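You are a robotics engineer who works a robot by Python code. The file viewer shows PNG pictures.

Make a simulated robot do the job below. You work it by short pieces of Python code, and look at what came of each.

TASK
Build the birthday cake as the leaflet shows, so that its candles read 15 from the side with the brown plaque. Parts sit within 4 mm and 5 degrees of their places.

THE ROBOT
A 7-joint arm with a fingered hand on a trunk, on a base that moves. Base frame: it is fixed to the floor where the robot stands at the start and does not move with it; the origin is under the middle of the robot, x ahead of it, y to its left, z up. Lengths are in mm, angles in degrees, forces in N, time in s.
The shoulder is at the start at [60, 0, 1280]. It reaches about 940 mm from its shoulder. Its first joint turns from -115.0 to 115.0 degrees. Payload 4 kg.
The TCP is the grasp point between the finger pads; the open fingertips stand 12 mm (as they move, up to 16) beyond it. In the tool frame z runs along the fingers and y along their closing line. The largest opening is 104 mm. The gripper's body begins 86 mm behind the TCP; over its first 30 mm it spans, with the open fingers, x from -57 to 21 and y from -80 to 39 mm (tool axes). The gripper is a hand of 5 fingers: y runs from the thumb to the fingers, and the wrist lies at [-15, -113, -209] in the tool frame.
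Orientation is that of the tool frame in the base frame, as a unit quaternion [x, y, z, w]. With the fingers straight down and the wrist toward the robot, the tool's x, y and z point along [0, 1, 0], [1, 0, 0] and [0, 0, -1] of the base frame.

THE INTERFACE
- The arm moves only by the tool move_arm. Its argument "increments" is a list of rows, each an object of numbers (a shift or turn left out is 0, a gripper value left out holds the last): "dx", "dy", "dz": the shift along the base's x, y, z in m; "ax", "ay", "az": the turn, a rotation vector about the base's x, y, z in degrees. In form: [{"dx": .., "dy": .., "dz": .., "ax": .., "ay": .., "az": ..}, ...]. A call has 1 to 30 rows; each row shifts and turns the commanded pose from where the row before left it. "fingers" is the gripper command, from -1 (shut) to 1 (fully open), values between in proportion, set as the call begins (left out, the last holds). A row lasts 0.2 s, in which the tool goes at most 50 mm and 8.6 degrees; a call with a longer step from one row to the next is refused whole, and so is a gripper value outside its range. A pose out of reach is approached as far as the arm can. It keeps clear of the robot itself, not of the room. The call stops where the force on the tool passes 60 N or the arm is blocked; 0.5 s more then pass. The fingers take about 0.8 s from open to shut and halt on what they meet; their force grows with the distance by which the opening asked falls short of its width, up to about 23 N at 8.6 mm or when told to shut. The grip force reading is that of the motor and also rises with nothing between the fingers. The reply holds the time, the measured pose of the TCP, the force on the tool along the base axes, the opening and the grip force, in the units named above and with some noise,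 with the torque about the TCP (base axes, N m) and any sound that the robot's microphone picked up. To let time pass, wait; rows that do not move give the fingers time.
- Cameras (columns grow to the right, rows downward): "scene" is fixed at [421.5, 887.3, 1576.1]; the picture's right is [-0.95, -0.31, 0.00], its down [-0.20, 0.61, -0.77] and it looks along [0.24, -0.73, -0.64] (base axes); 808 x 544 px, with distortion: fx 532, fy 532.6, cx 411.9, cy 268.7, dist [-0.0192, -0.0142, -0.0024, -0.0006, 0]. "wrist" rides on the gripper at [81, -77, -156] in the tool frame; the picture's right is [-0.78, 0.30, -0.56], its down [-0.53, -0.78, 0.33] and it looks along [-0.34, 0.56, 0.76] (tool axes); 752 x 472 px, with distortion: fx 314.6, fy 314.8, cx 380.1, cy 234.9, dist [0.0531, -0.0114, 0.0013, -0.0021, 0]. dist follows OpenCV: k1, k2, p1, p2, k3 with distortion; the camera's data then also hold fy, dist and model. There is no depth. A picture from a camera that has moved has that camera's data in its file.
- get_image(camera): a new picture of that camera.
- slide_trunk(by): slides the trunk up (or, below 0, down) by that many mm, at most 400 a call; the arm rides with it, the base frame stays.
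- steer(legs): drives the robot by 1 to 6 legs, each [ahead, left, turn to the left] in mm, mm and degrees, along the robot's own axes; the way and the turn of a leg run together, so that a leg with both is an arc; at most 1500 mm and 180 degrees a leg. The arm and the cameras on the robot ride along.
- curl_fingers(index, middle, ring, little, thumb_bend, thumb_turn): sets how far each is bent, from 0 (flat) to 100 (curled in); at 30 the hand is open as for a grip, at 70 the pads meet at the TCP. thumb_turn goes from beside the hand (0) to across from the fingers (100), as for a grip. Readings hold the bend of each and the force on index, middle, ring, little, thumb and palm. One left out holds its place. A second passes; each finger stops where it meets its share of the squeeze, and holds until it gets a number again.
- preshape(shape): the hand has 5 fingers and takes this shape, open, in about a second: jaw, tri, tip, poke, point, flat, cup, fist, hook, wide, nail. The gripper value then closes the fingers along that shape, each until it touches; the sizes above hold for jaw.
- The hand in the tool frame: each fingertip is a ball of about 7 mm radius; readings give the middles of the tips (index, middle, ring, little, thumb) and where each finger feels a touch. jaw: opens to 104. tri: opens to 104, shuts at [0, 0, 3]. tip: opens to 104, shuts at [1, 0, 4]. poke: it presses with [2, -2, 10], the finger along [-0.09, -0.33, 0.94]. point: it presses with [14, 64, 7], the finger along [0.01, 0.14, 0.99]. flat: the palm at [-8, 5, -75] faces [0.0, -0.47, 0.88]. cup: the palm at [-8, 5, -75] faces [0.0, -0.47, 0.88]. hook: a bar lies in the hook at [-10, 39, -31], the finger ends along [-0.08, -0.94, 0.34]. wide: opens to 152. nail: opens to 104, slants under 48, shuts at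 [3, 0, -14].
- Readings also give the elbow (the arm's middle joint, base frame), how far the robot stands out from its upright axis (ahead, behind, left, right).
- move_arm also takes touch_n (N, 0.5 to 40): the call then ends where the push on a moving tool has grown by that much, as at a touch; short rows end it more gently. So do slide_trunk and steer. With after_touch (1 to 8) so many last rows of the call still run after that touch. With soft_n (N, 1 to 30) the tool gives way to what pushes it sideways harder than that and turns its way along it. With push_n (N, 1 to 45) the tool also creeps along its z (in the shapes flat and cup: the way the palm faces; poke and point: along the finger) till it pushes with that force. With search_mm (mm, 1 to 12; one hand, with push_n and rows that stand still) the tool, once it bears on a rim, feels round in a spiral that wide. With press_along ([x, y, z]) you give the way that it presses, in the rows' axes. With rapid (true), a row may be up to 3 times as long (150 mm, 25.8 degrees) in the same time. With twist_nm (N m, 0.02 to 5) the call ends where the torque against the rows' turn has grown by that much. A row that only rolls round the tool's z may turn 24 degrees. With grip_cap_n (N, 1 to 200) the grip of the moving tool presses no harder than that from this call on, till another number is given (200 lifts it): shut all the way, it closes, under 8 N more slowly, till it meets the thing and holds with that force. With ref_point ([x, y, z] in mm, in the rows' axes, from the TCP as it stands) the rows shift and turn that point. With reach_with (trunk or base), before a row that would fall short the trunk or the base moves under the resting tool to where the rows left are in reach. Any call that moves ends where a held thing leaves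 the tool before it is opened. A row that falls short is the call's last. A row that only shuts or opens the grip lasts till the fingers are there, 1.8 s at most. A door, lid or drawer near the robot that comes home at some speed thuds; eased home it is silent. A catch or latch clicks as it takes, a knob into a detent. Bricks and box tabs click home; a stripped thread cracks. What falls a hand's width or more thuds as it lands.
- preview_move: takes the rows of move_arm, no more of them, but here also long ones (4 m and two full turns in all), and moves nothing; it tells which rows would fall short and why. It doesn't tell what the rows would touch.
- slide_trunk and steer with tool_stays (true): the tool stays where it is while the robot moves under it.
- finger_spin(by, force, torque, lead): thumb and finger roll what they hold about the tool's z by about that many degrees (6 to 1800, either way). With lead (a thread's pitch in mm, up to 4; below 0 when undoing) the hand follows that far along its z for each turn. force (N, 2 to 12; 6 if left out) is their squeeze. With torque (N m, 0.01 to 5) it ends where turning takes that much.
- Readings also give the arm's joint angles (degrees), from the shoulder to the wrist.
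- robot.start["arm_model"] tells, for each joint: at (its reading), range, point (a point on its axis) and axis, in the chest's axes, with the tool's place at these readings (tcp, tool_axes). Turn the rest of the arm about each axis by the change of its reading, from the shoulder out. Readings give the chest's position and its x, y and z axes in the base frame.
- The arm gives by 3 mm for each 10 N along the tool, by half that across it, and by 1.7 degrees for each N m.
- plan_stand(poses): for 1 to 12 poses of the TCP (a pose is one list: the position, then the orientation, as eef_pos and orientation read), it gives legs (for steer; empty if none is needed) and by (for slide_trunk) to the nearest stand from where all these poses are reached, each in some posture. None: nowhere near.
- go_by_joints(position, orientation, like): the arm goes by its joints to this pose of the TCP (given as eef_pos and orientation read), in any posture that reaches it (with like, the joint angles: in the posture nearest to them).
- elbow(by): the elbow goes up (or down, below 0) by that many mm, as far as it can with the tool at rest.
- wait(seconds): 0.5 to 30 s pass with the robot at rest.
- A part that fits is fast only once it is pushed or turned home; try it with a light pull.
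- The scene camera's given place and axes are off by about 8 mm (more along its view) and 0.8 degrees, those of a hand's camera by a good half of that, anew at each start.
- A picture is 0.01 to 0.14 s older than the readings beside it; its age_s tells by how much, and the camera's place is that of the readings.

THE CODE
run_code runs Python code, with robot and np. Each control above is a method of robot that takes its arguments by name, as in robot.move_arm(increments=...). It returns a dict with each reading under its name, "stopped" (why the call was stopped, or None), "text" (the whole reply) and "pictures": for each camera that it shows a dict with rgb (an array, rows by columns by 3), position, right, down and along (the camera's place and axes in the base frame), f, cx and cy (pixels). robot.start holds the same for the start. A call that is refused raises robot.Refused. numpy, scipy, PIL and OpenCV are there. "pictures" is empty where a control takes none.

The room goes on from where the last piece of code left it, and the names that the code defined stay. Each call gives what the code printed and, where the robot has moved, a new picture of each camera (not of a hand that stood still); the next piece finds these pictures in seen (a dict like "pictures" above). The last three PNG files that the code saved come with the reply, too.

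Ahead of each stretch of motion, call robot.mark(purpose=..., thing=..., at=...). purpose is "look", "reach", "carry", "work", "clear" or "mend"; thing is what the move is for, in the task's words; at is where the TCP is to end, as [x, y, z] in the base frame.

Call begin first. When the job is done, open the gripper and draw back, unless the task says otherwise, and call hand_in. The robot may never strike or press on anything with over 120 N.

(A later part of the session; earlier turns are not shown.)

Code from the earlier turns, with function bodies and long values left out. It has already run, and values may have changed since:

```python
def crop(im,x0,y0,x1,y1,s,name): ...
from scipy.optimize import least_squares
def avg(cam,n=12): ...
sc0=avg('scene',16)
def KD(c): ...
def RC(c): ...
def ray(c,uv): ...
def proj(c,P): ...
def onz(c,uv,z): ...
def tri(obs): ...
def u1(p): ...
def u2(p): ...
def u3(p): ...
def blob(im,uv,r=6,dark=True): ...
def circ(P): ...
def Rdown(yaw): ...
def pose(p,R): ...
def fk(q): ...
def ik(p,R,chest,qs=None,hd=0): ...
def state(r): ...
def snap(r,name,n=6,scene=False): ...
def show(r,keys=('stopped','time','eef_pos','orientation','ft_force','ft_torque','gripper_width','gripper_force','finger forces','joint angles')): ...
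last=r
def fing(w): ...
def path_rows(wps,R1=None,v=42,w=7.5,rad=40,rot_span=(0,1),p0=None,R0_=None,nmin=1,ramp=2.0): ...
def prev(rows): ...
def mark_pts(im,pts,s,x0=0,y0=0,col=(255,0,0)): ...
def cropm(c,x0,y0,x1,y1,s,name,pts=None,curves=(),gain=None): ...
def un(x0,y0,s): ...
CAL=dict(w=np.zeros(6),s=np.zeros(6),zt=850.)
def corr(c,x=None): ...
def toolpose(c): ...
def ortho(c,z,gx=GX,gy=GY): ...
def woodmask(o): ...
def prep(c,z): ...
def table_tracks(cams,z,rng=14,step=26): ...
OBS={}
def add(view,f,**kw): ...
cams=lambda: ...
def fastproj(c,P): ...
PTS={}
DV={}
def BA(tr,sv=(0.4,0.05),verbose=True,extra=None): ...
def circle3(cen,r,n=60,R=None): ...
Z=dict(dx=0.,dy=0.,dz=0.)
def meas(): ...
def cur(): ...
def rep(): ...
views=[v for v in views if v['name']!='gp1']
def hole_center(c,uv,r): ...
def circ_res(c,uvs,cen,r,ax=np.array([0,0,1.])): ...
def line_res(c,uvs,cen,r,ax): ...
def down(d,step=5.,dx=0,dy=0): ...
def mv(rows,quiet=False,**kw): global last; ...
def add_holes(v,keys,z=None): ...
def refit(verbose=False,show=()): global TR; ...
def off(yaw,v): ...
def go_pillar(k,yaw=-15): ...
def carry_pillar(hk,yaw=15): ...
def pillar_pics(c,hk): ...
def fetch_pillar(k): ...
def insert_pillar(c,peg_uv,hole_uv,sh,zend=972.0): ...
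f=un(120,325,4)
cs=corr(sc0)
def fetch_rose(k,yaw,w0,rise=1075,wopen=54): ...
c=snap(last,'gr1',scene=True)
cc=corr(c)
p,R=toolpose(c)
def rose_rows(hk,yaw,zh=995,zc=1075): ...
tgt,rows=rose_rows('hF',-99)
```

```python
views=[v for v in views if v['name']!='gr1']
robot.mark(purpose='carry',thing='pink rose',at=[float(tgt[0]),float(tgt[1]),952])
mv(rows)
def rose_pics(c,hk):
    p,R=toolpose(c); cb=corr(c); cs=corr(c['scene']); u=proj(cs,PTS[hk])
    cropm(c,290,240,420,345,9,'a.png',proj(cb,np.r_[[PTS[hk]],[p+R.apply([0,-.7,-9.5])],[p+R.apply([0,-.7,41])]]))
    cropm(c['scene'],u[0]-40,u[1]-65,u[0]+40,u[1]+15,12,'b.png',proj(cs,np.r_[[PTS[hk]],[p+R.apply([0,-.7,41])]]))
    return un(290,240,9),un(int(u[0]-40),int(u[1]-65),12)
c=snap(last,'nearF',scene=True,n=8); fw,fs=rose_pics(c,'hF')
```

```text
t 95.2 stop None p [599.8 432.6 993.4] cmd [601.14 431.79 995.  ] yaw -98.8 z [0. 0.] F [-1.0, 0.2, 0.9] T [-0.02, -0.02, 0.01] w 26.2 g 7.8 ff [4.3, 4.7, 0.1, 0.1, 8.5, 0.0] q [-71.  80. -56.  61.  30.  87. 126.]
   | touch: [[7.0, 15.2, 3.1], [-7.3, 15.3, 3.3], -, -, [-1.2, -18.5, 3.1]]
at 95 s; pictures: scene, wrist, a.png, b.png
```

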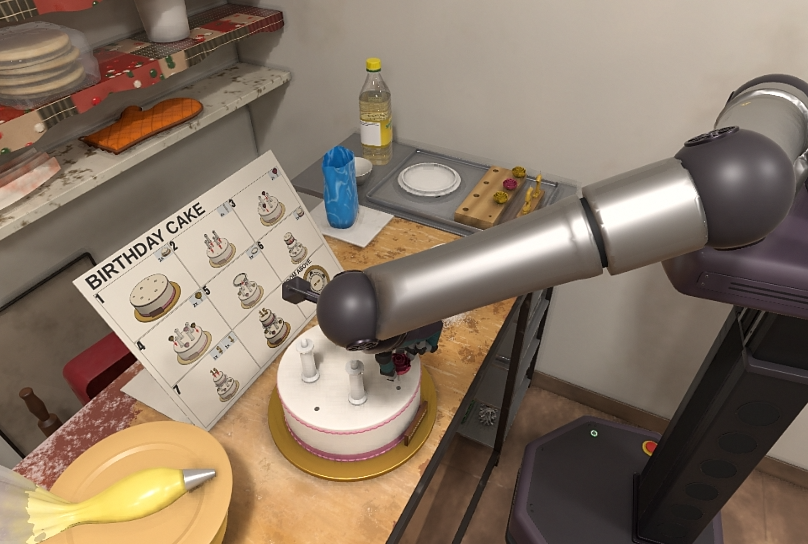

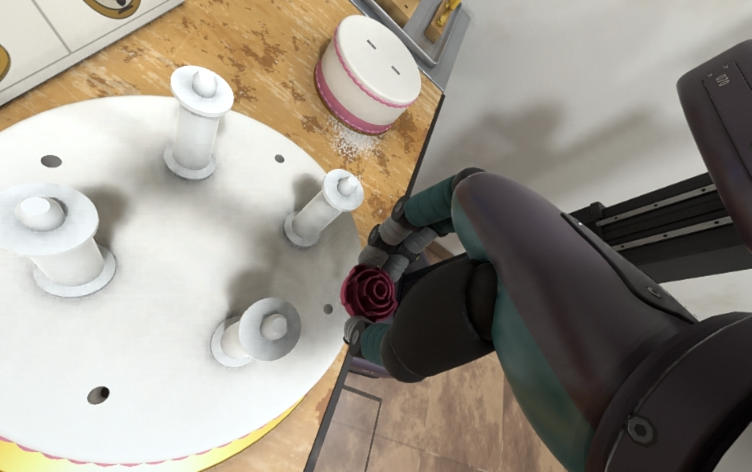

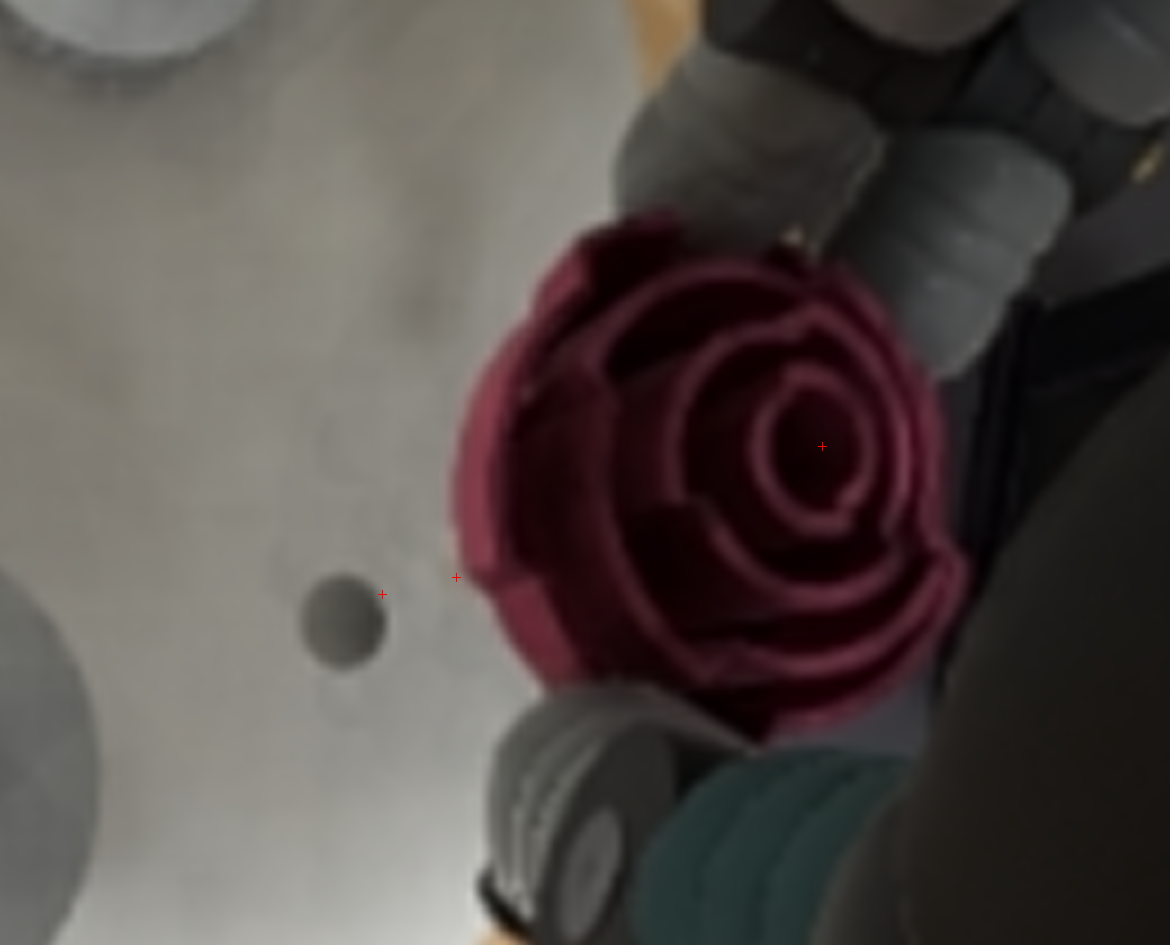

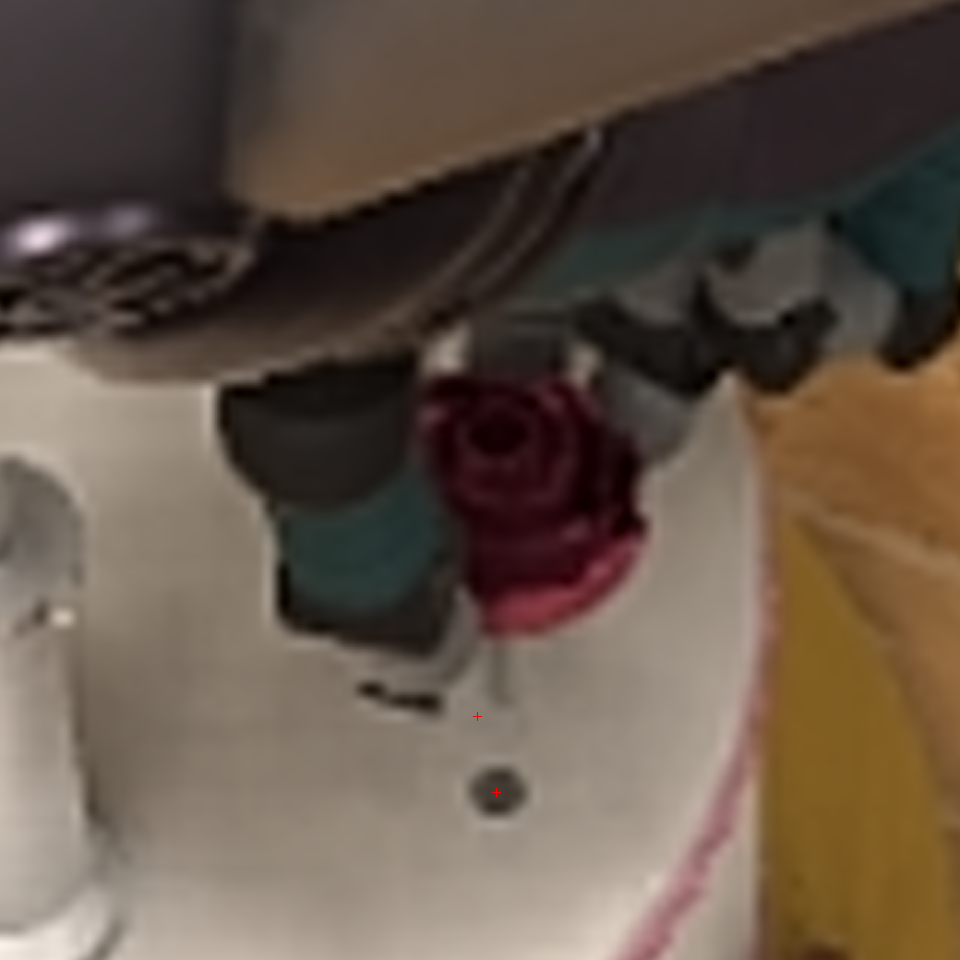

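```python
for k,uv,rr in [('hF',(328,308.7),9),('hL',(98,395),16),('hK',(51,160.5),15),('hR',(280,158),8)]: OBS[k]['nearF']=hole_center(c,uv,rr)
OBS['s1']['nearF']=blob(c['f32'],(371,45),8); OBS['s2']['nearF']=blob(c['f32'],(395.5,70),8)
def pnp(v,keys):
    cc=corr(v); P=np.array([PTS[k] for k in keys]); U=np.array([OBS[k][v['name']] for k in keys])
    s=least_squares(lambda x:np.r_[(fastproj(corr(cc,x),P)-U).ravel()/.3,x[:3]/3,x[3:]/.4],np.zeros(6))
    c2=corr(cc,s.x); print('pnp',s.x,'world shift',c2['position']-cc['position'],'res',(s.fun[:-6]*.3).round(1)); return c2
c2=pnp(c,['hF','hL','hK','hR','s1','s2'])
c['table']=True
refit(verbose=True)
cropm(c,315,285,355,325,20,'a.png',gain=(105,150))
cropm(c['scene'],385,365,412,397,25,'b.png',gain=(110,190))
```

```text
pnp [ 3.27 -1.38  4.05 -0.   -0.18  0.02] world shift [-3.77 -3.75 -0.85] res [-0.1  0.1 -0.   0.1  0.2 -0.1  0.1 -0.  -0.1  0.  -0.1 -0.1]
w [ 5.47  1.64  4.55 -0.36 -0.59 -0.09] [0.5  0.44 0.96 0.06 0.06 0.05] 
s [-9.01 -1.42  1.55 -0.42 -0.04 -0.12] [1.39 1.58 1.23 0.08 0.07 0.07] zt 838.5654133193299 1.0685110693354418
  start 43 rms px 0.13 [ 0.18 -0.09 -0.09  0.01  0.01  0.01]
  stand 62 rms px 0.13 [ 2.11 -0.05 -0.15 -0.04 -0.   -0.01]
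  overp1 40 rms px 0.16 [ 0.28  0.45  0.26  0.05 -0.   -0.09]
  atp1 37 rms px 0.11 [-0.25  0.26 -0.29 -0.   -0.01 -0.  ]
  overD 20 rms px 0.19 [ 0.08  0.62  0.51 -0.01  0.01 -0.04]
  nearD 18 rms px 0.11 [-0.3  -0.85  0.16  0.   -0.01  0.03]
  inD 16 rms px 0.07 [-0.15 -0.65 -0.34  0.01 -0.02  0.01]
  inD2 3 rms px 0.07 [-0.38 -0.53  0.11  0.02 -0.01 -0.  ]
  atp2 17 rms px 0.41 [-0.09  0.6   0.73 -0.03  0.01  0.  ]
  nearhB 30 rms px 0.11 [ 0.25 -1.21 -0.76  0.01  0.03  0.05]
  inB 4 rms px 0.08 [-0.42  0.64  0.01 -0.01 -0.01 -0.  ]
  atp3 6 rms px 0.19 [-0.61 -0.79 -0.37 -0.01  0.01  0.03]
  nearhC 5 rms px 0.04 [-1.03  0.03 -0.31 -0.   -0.02  0.  ]
  inC 5 rms px 0.06 [ 1.12  0.23 -0.04 -0.01  0.02 -0.  ]
  atp4 2 rms px 0.11 [-0.97  0.24 -0.21 -0.01 -0.01  0.01]
  nearhA 2 rms px 0.07 [ 0.55  0.21  0.09 -0.    0.02 -0.01]
  inA 2 rms px 0.13 [-0.   -0.25  0.5   0.01 -0.01 -0.  ]
  atr1 1 rms px 0.09 [ 0.62 -0.91  0.1   0.01  0.01 -0.  ]
  nearF 37 rms px 0.06 [ 0.11 -0.81  1.63  0.03 -0.02 -0.02]
  scene 84 rms px 0.11 None
tips [-0.42  0.58  1.21  0.97  0.32  1.73]
  r1 [ 580.93 -145.07  893.87] [0.52 0.54 1.13]
  r2 [ 570.37 -212.1   893.89] [0.54 0.57 1.13]
  r3 [ 559.81 -279.17  894.14] [0.55 0.6  1.11]
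  r4 [ 549.24 -346.71  893.97] [0.58 0.73 1.19]
  p1 [ 641.99 -154.58  967.13] [0.58 0.58 1.1 ]
  bFL [ 663.37 -135.37  868.18] [0.63 0.58 1.35]
  p2 [ 632.21 -222.44  966.36] [0.95 0.68 1.32]
  p3 [ 621.44 -289.6   967.1 ] [0.98 0.78 1.37]
  bNL [ 568.91 -120.44  867.78] [0.54 0.56 1.19]
  cFL [ 523.46 -168.94  864.13] [1.11 0.64 2.32]
  cNL [ 495.45 -164.    863.22] [0.98 0.65 2.27]
  w1 [ 490.87 -276.87  937.32] [0.94 0.78 1.89]
  w5 [ 503.7  -197.94  937.32] [0.94 0.62 1.84]
  p4 [ 610.33 -356.13  966.55] [1.17 0.97 1.45]
  s1 [629.1   90.41 910.5 ] [0.59 0.62 1.1 ]
  s2 [588.46 101.58 910.49] [0.58 0.62 1.1 ]
  hC [723.01 370.43 932.74] [0.86 1.32 2.18]
  hA [639.55 384.27 933.58] [0.49 0.5  1.19]
  hB [652.55 467.28 933.76] [0.51 0.53 1.65]
  hD [735.75 454.11 933.5 ] [0.85 0.74 1.98]
  hR [674.42 334.14 933.53] [0.51 0.62 1.19]
  hF [602.78 432.59 933.5 ] [0.49 0.43 1.09]
  hL [701.18 504.23 933.6 ] [0.53 0.45 1.12]
  hK [772.65 405.99 933.97] [0.65 0.51 1.18]
  ra [ 563.24 -140.09  885.54] [0.54 0.56 1.43]
  rb [ 580.24 -126.81  884.34] [0.53 0.55 1.42]
  rc [ 592.83 -160.25  883.92] [0.54 0.63 1.56]
  rd [ 552.53 -207.35  885.15] [0.54 0.59 1.22]
  re [ 569.63 -193.89  881.57] [0.54 0.59 1.24]
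  rf [ 582.22 -227.27  884.34] [0.56 0.67 1.59]
at 95 s; pictures: a.png, b.png
```

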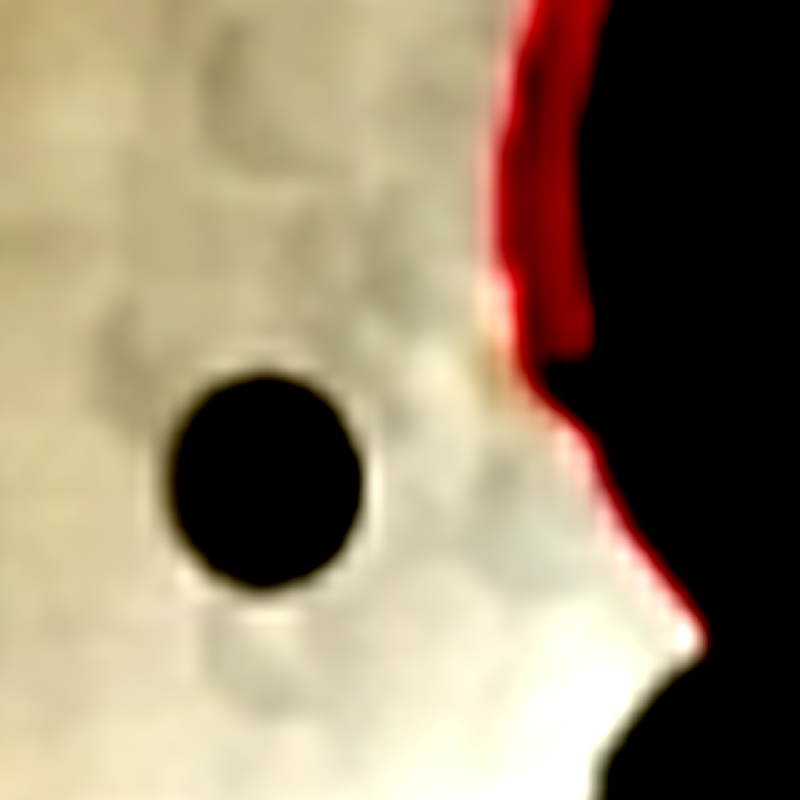

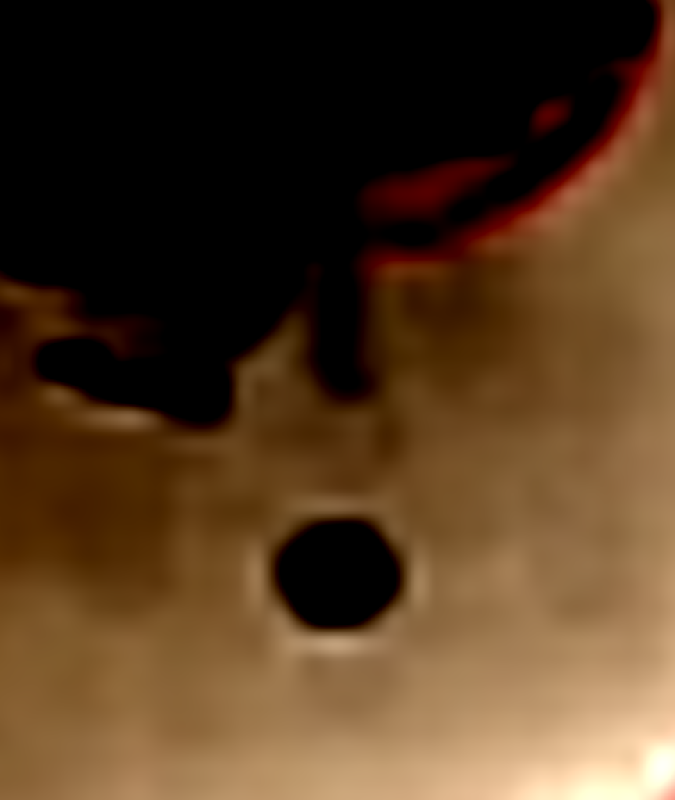

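```python
def reg(v): return corr(v,CAL['w']+DV[v['name']]) if v['name'] in DV else corr(v)
def regtool(v):
    vv=corr(v,DV[v['name']]) if v['name'] in DV else v
    return toolpose(vv)
cb=reg(c); cs=corr(c['scene']); p,R=regtool(c); print('tool',p,'hole',PTS['hF'])
top,e=tri([(cb,fw((815,450))),(cs,fs((492,430)))]); print('top',top,e,R.inv().apply(top-p))
f3=un(385,365,25)
for dz in (36,39,42,45): print(dz,onz(cs,f3((350,378)),p[2]-dz))
V=cams(); v=V['atr1']; p1,R1=regtool(v); print('rose in tool at pick',R1.inv().apply(PTS['r1']-p1))
print(onz(cb,fw((815,450)),p[2]+7))
print('block thickness', PTS['bNL'][2]-839-2)
```

```text
tool [601.9  432.28 993.03] hole [602.78 432.59 933.5 ]
top [ 602.33  432.18 1001.45] [0.0, 0.0] [ 0.45  0.05 -8.42]
36 [600.31 435.83 957.03]
39 [601.13 433.64 954.03]
42 [601.95 431.44 951.03]
45 [602.77 429.25 948.03]
rose in tool at pick [ 0.57  0.62 -7.43]
[ 601.51  431.59 1000.03]
block thickness 26.780847441908804
at 95 s; pictures: none, as the robot has not moved
```

```python
robot.mark(purpose='carry',thing='pink rose',at=[602,432,951])
mv(down(10,5,0.9,0.2)+down(12,3)+down(23,4),touch_n=3.5)
c=snap(last,'inF',scene=True,n=8); fw,fs=rose_pics(c,'hF')
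```

```text
t 98.5 stop stopped in row 12: the force on the tool changed by as much as was asked; the commanded pose now lies on the row's line, as far along as the tool got p [601.9 432.6 952. ] cmd [602.04 431.99 951.98] yaw -98.8 z [-0.  -0.1] F [-0.2, 0.3, 1.3] T [-0.01, 0.01, -0.01] w 27.4 g 7.5 ff [3.9, 4.5, 0.0, 0.0, 8.2, 0.1] q [-70.  85. -55.  58.  33.  85. 127.]
   | touch: [[6.9, 15.4, 2.9], [-7.9, 15.4, 2.7], -, -, [0.5, -16.9, 1.9]]
   | stopped in row 12: the force on the tool changed by as much as was asked; the commanded pose now lies on the row's line, as far along as the tool got
at 98 s; pictures: scene, wrist, a.png, b.png
```

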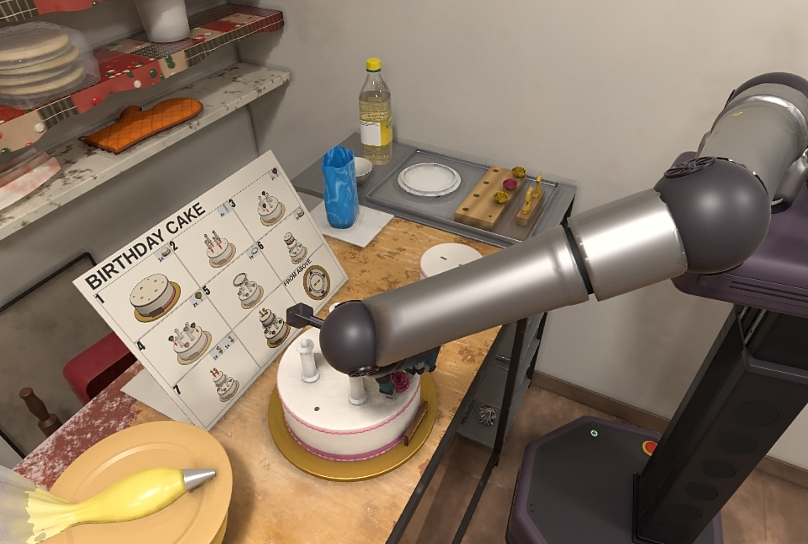

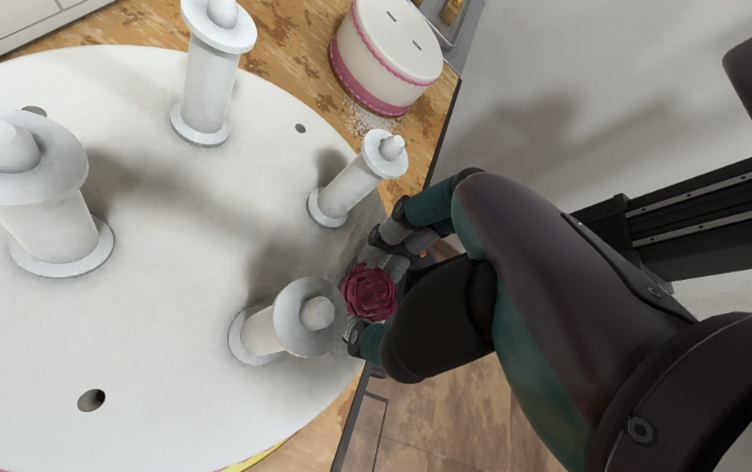

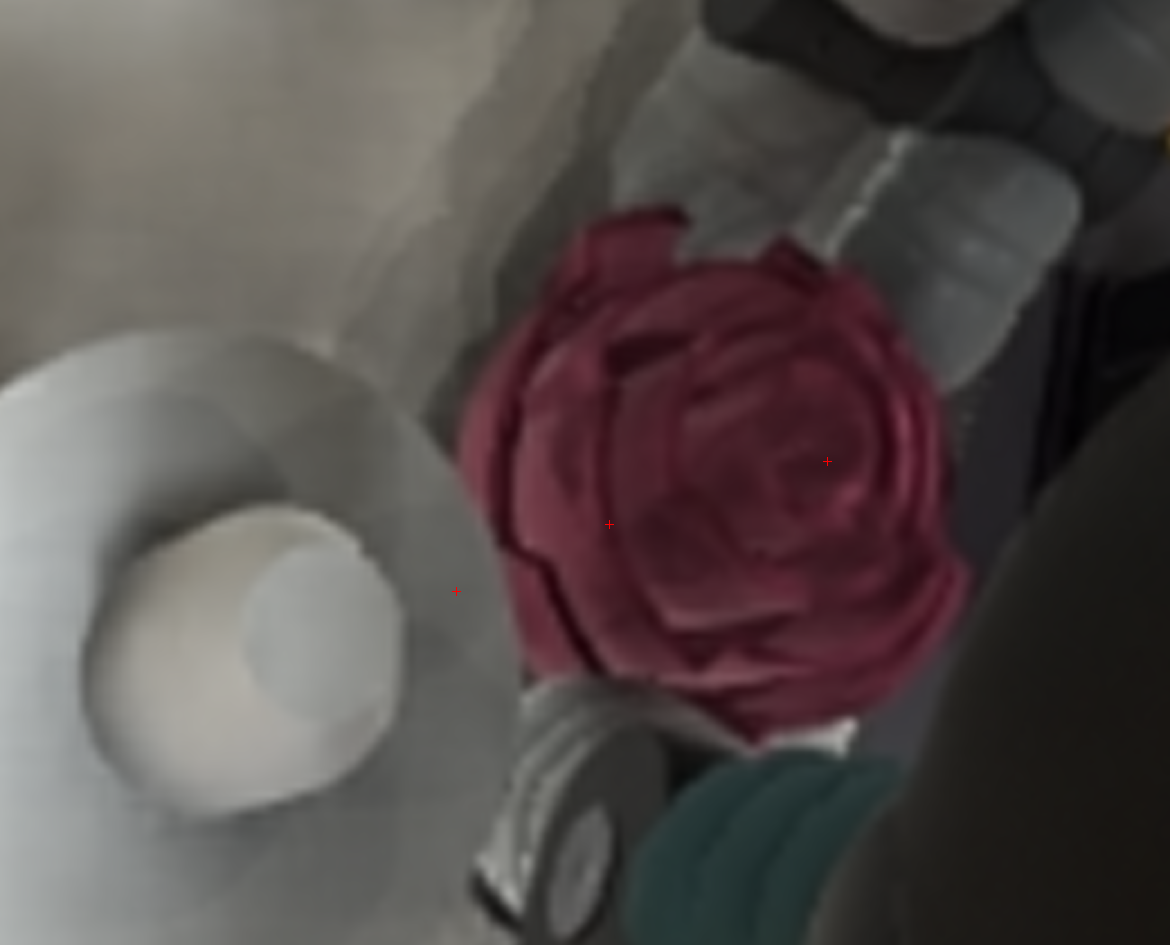

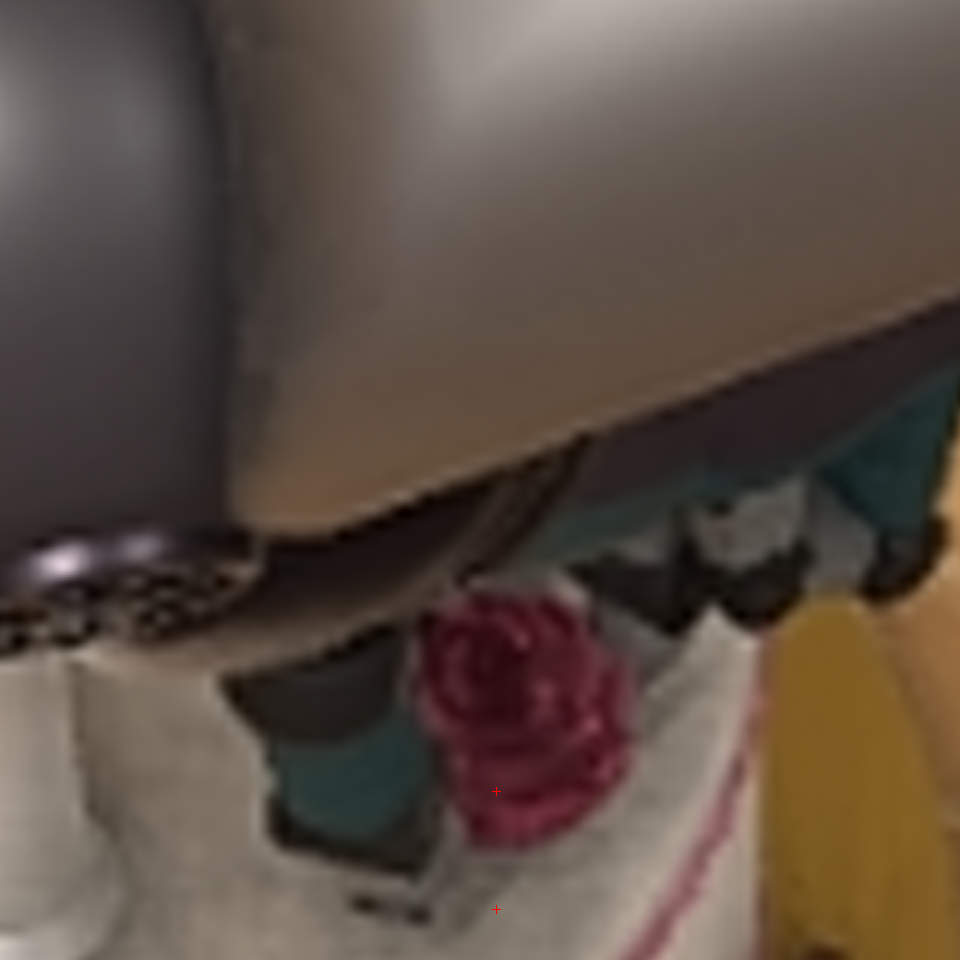

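```python
for k,uv,rr in [('hL',(91,400),19),('hR',(300,128),9)]: OBS[k]['inF']=hole_center(c,uv,rr)
OBS['s1']['inF']=blob(c['f32'],(392,17),9); OBS['s2']['inF']=blob(c['f32'],(418,45),9)
refit(show=['r2','r3','r4','hK','hL','hR']); print(CAL)
c=fetch_rose('r3',-45,('pink rose',50),wopen=52)
if c:
    cropm(c['scene'],270,280,430,420,6,'b.png')
    cropm(c['scene'],460,110,580,230,8,'c.png')
```

```text
r2 [ 570.31 -211.83  894.18]
r3 [ 559.77 -278.91  894.43]
r4 [ 549.22 -346.46  894.26]
hK [772.5  406.26 934.29]
hL [701.04 504.49 933.85]
hR [674.25 334.44 933.94]
{'w': array([ 5.44,  1.55,  4.14, -0.34, -0.59, -0.1 ]), 's': array([-8.83, -1.59,  1.11, -0.43, -0.05, -0.12]), 'zt': np.float64(838.8918788084447)}
[ 560.47 -279.19  887.  ] 23
preview: every row is in reach
fingertips at the last pose, as now bent (base frame): [[579.0, -285.0, 883.0], [566.0, -298.0, 884.0], [538.0, -293.0, 952.0], [529.0, -300.0, 957.0], [544.0, -261.0, 884.0]]
t 105.9 stop None p [ 559.3 -279.2  886.2] cmd [ 560.47 -279.19  887.  ] yaw -45.2 z [0.5 0.1] F [0.2, 0.0, -0.4] T [0.0, 0.02, 0.02] w 51.5 g 0.0 ff [0.1, 0.0, 0.0, 0.0, 0.0, 0.0] q [ 36.  67. -16.  97. -27. -23.  36.]
at 106 s; pictures: scene, wrist, a.png, b.png, c.png
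```

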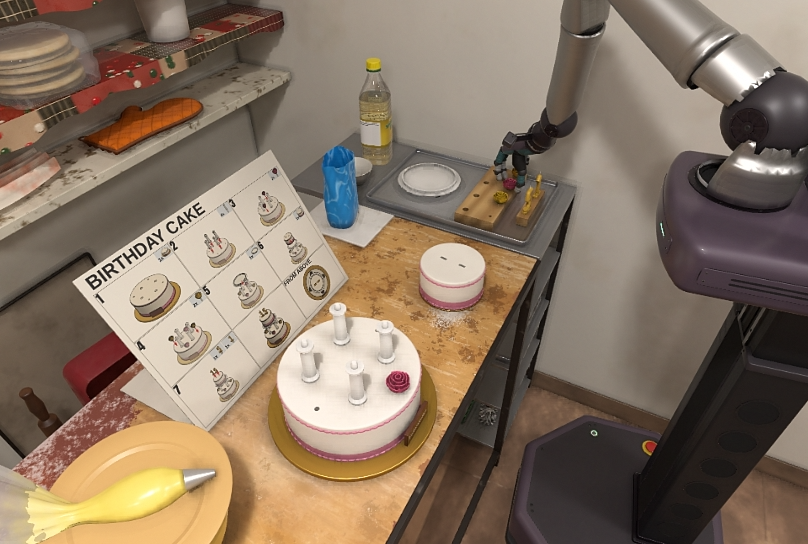

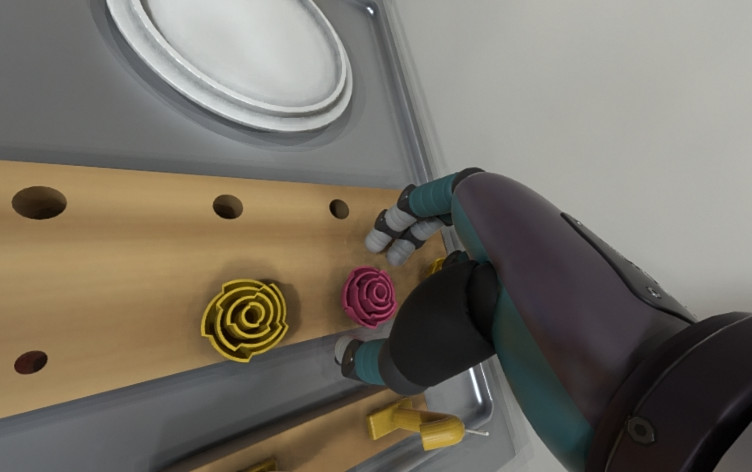

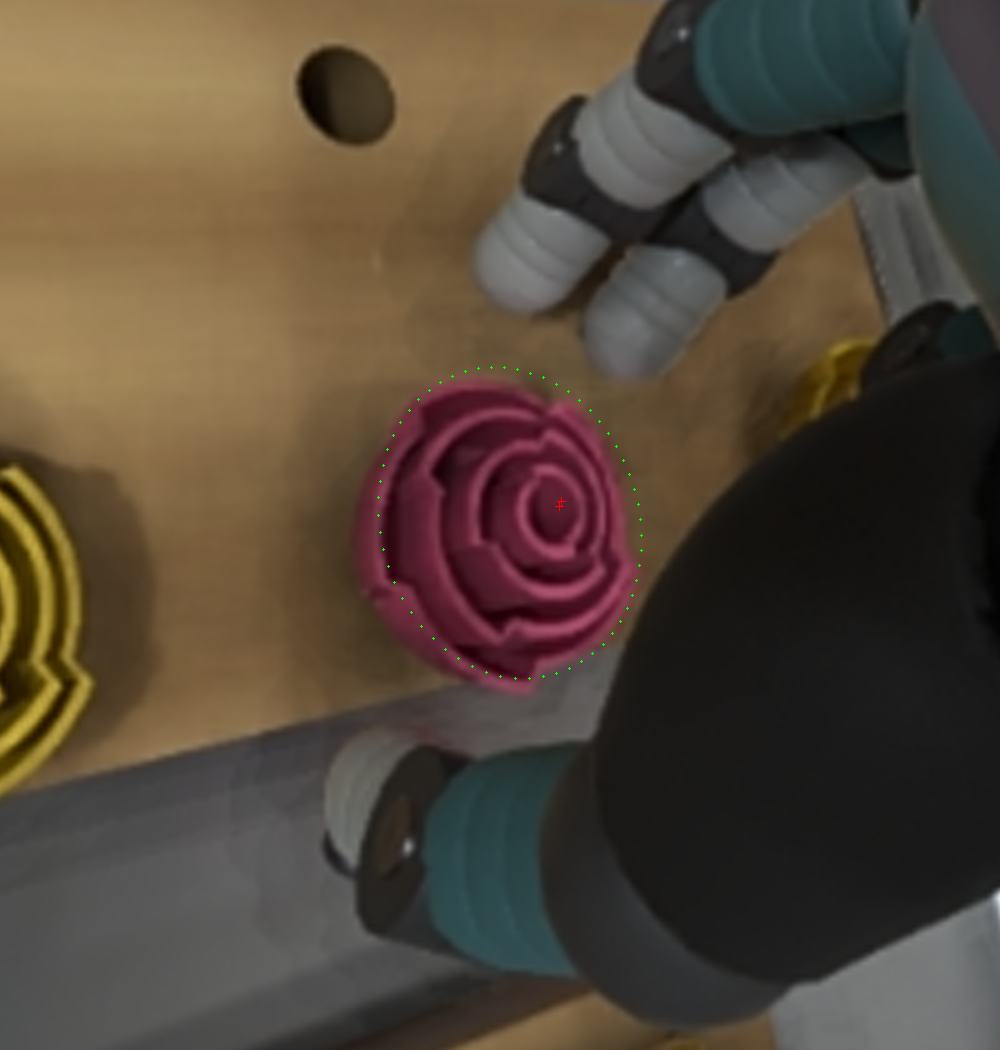

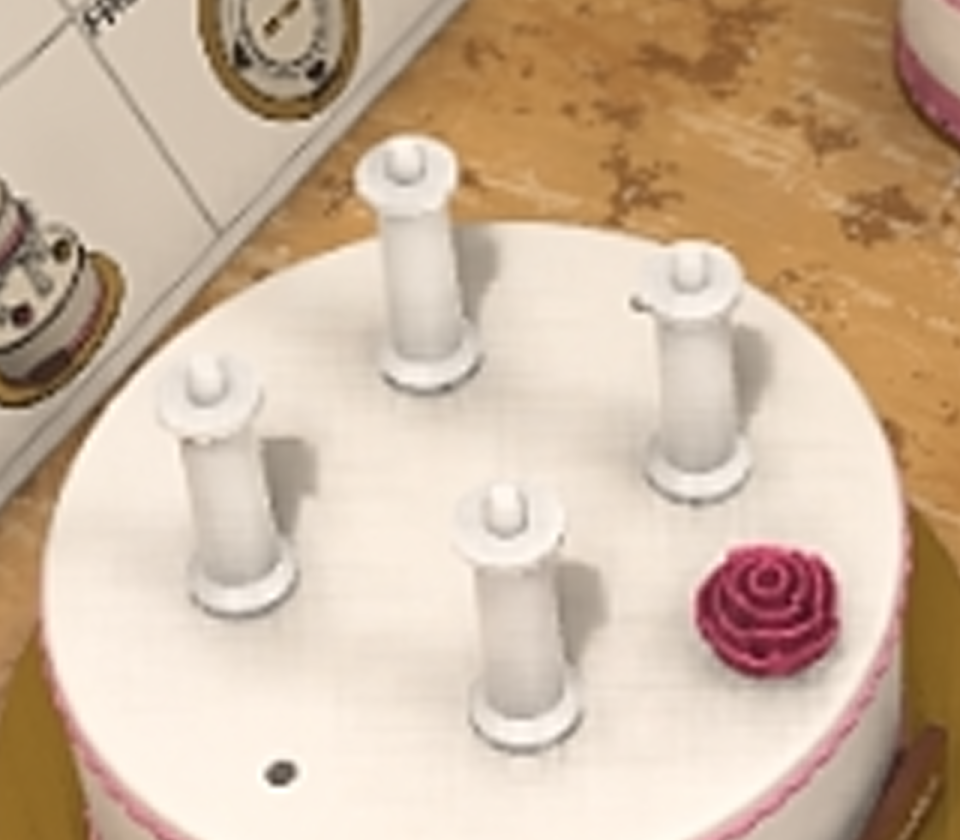

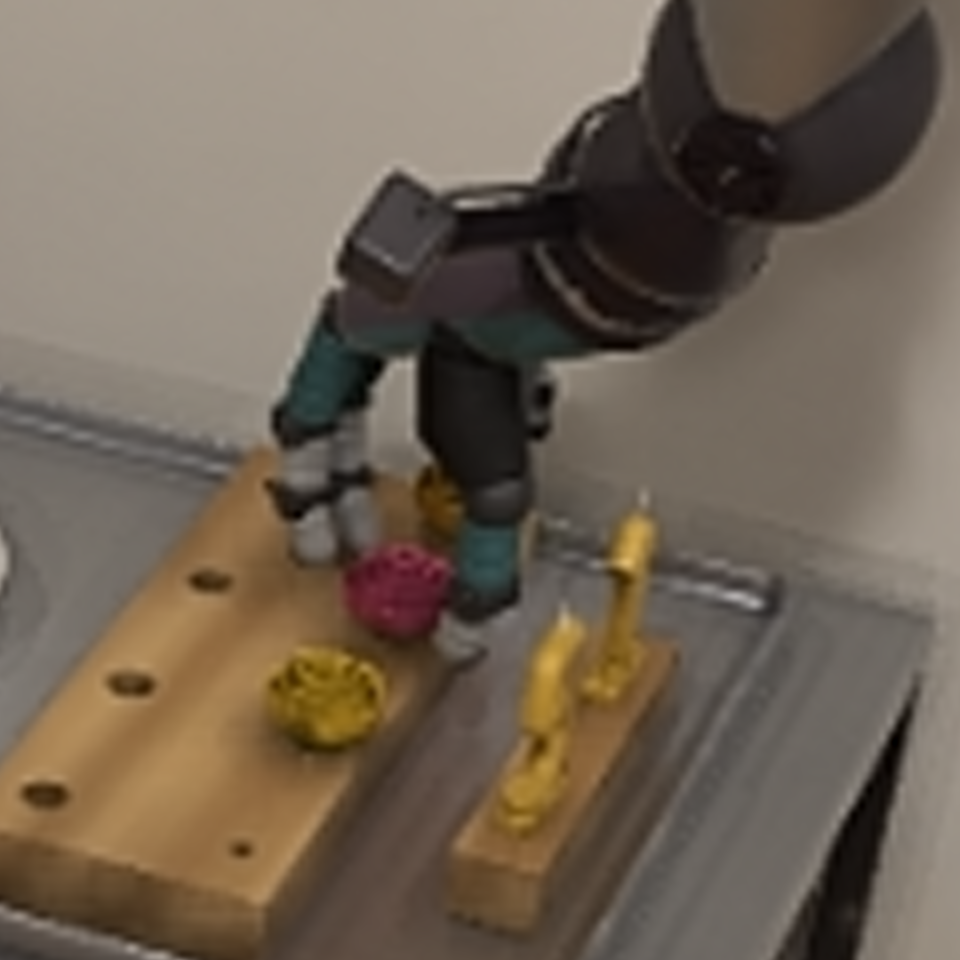

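```python
add('atr3',un(270,190,5),r3=(553,512))
def carry_rose(hk,yaw,name,zh=994):
    robot.mark(purpose='reach',thing=name,at=cur()[0].tolist())
    mv([Z],fingers=-1,grip_cap_n=8)
    ff=last['finger forces']
    if min(ff[0],ff[1],ff[4])<1.5 or not 22<last['gripper_width']<34: print('check grip'); return None
    tgt,rows=rose_rows(hk,yaw,zh)
    if 'every row is in reach' not in prev(rows): return None
    robot.mark(purpose='carry',thing=name,at=[float(tgt[0]),float(tgt[1]),952])
    mv(rows)
    return snap(last,'near'+hk[1],scene=True,n=10)
c=carry_rose('hK',-9,'pink rose')
if c: fw,fs=rose_pics(c,'hK')
```

```text
t 108.0 stop None p [ 559.5 -279.   886.2] cmd [ 560.47 -279.19  887.  ] yaw -45.2 z [0.5 0.1] F [-0.5, 0.4, -0.3] T [0.02, -0.01, -0.02] w 27.7 g 8.3 ff [4.2, 3.6, 0.0, 0.0, 7.5, 0.0] q [ 36.  67. -16.  97. -27. -23.  36.]
   | mean force: [-0.03, 0.23, -0.04]
   | touch: [[6.7, 15.2, 3.1], [-7.3, 15.9, 3.3], -, -, [-0.6, -16.1, 2.1]]
preview: every row is in reach
fingertips at the last pose, as now bent (base frame): [[792.0, 413.0, 990.0], [791.0, 396.0, 991.0], [760.0, 384.0, 1057.0], [758.0, 373.0, 1062.0], [750.0, 411.0, 991.0]]
t 114.4 stop None p [771.4 407.5 994.3] cmd [773.23 406.45 994.  ] yaw -8.9 z [0.1 0.2] F [-0.5, 0.3, -0.1] T [0.01, 0.01, 0.0] w 26.4 g 7.9 ff [3.6, 3.3, 0.1, 0.0, 7.1, 0.0] q [-48.  64. -27.  74. -10.  18.  59.]
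   | touch: [[6.3, 14.2, 2.3], [-7.4, 15.0, 3.1], -, -, [-0.3, -17.2, 2.7]]
at 114 s; pictures: scene, wrist, a.png, b.png
```

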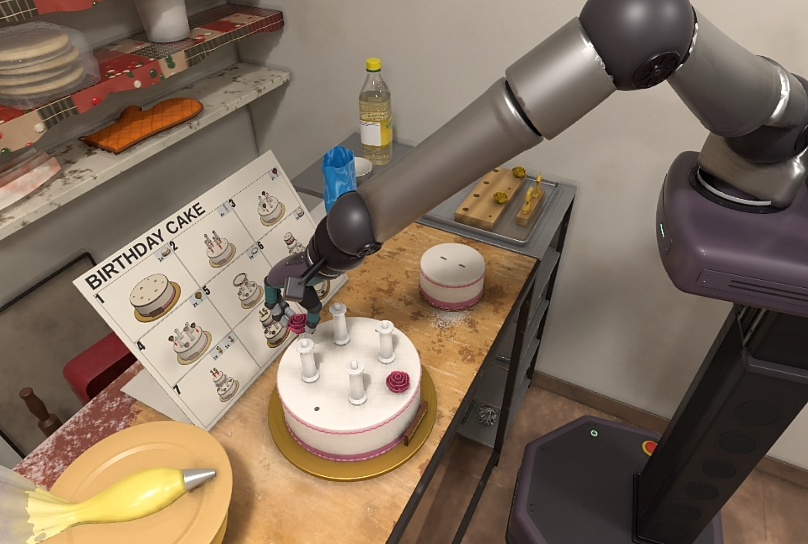

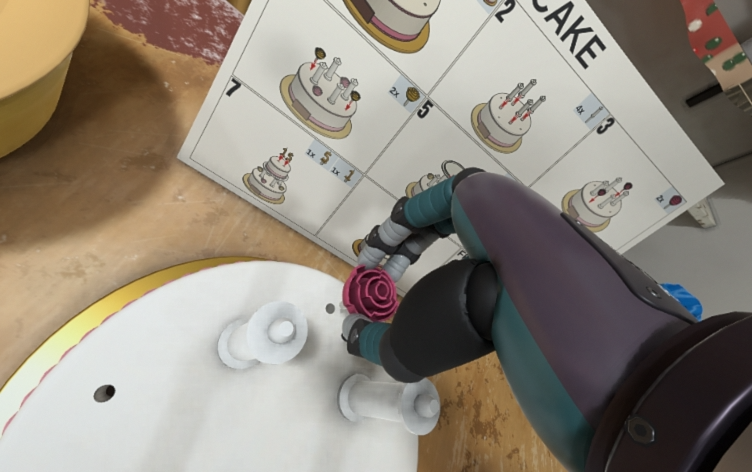

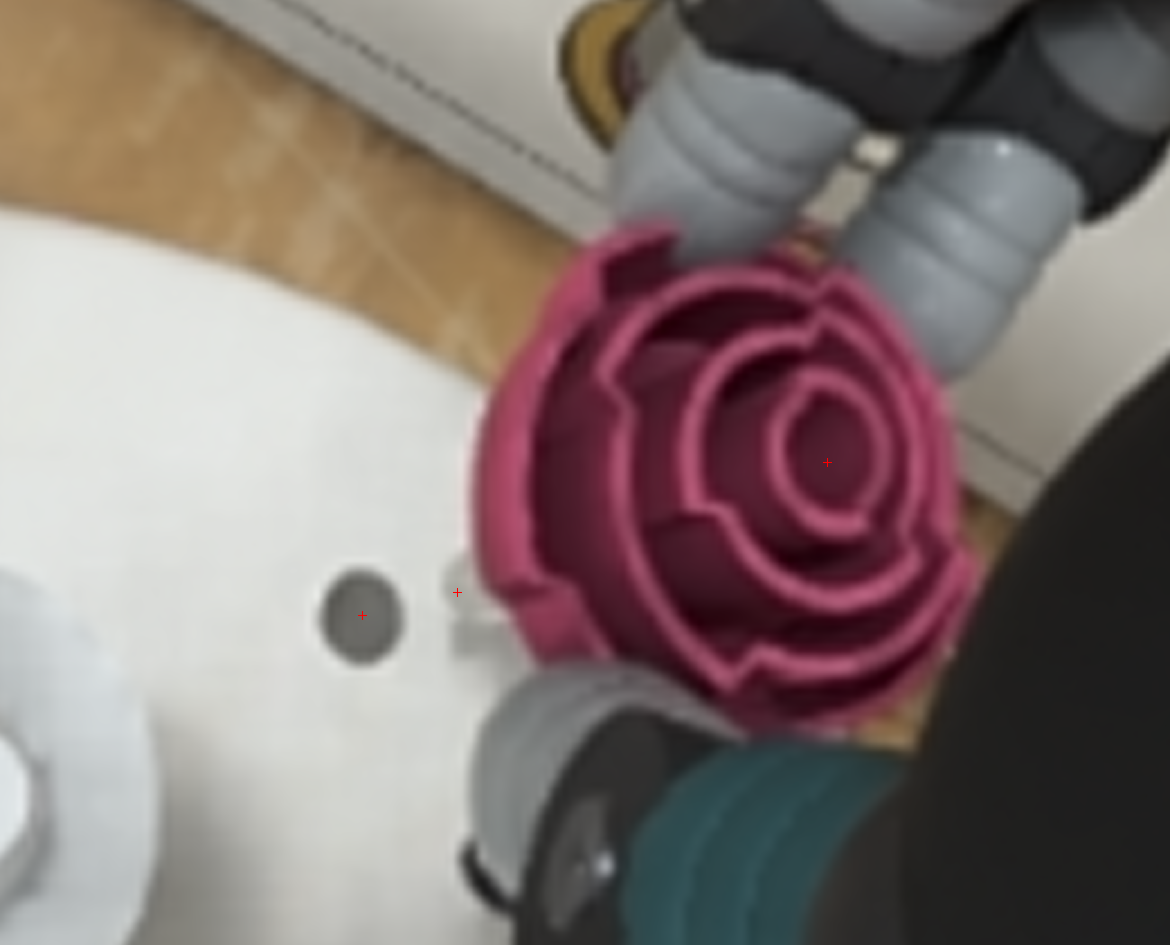

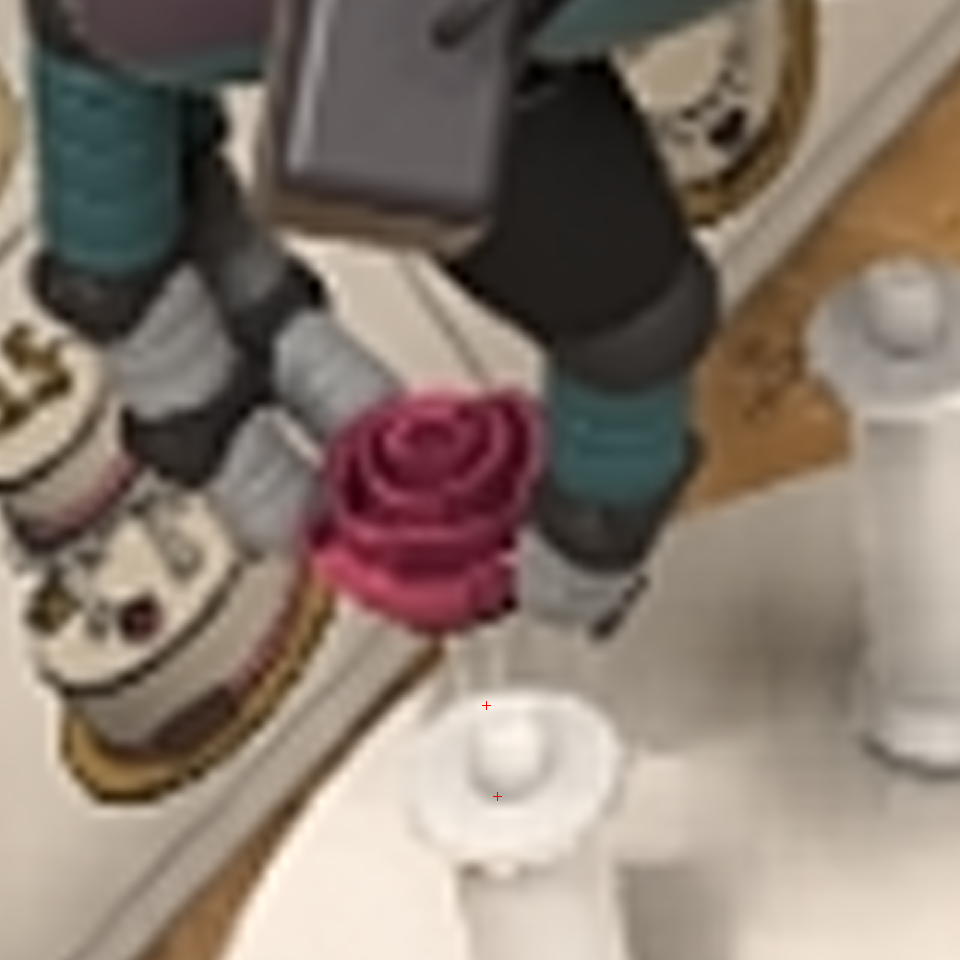

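```python
cb=corr(c); cs=corr(c['scene']); p,R=toolpose(c)
hole=onz(cb,hole_center(c,fw((361,615)),9),934); print('tool',p,'hole',hole)
top,e=tri([(cb,fw((830,453))),(cs,fs((433,440)))]); print('top',top,e,onz(cb,fw((830,453)),p[2]+8))
for dz in (37,39,41): print(dz,onz(cb,fw((480,588)),p[2]-dz))
print('scene stem',[onz(cs,fs((479,680)),p[2]-dz) for dz in (34,37)])
cropm(c,320,290,360,325,20,'a.png',gain=(150,235))
```

```text
tool [771.86 406.48 994.08] hole [772.43 406.08 934.  ]
top [774.17 402.85 997.54] [0.2, 0.2] [ 772.43  405.61 1002.08]
37 [770.77 406.77 957.08]
39 [771.39 405.89 955.08]
41 [772.02 405.01 953.08]
scene stem [array([770.16, 408.5 , 960.08]), array([771.81, 406.16, 957.08])]
at 114 s; pictures: a.png
```

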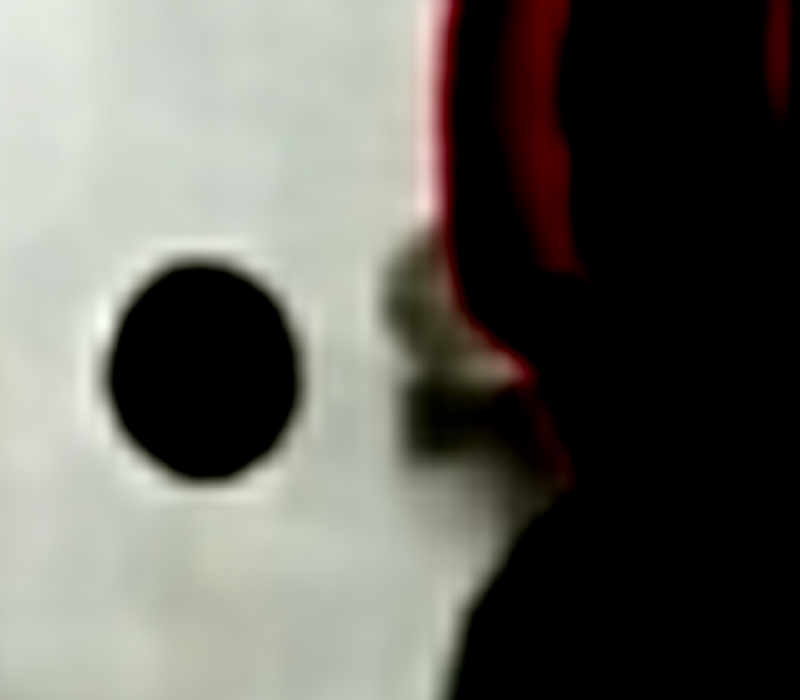

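```python
robot.mark(purpose='carry',thing='pink rose',at=[773,406.5,951])
mv(down(10,5,0.6,0.3)+down(12,3)+down(23,4),touch_n=3.5)
c=snap(last,'inK',scene=True,n=8); fw,fs=rose_pics(c,'hK')
cropm(c,280,0,752,260,3,'c.png')
```

```text
t 117.2 stop None p [771.8 407.3 952.3] cmd [773.83 406.75 949.  ] yaw -8.8 z [0.2 0.3] F [0.1, 0.6, 3.4] T [0.0, -0.02, 0.02] w 28.4 g 7.5 ff [3.8, 3.1, 0.0, 0.0, 7.5, 0.0] q [-48.  70. -28.  72.  -9.  16.  61.]
   | touch: [[8.1, 13.5, 2.9], [-8.8, 15.7, 2.6], -, -, [-0.7, -17.5, 2.0]]
at 117 s; pictures: scene, wrist, a.png, b.png, c.png
```

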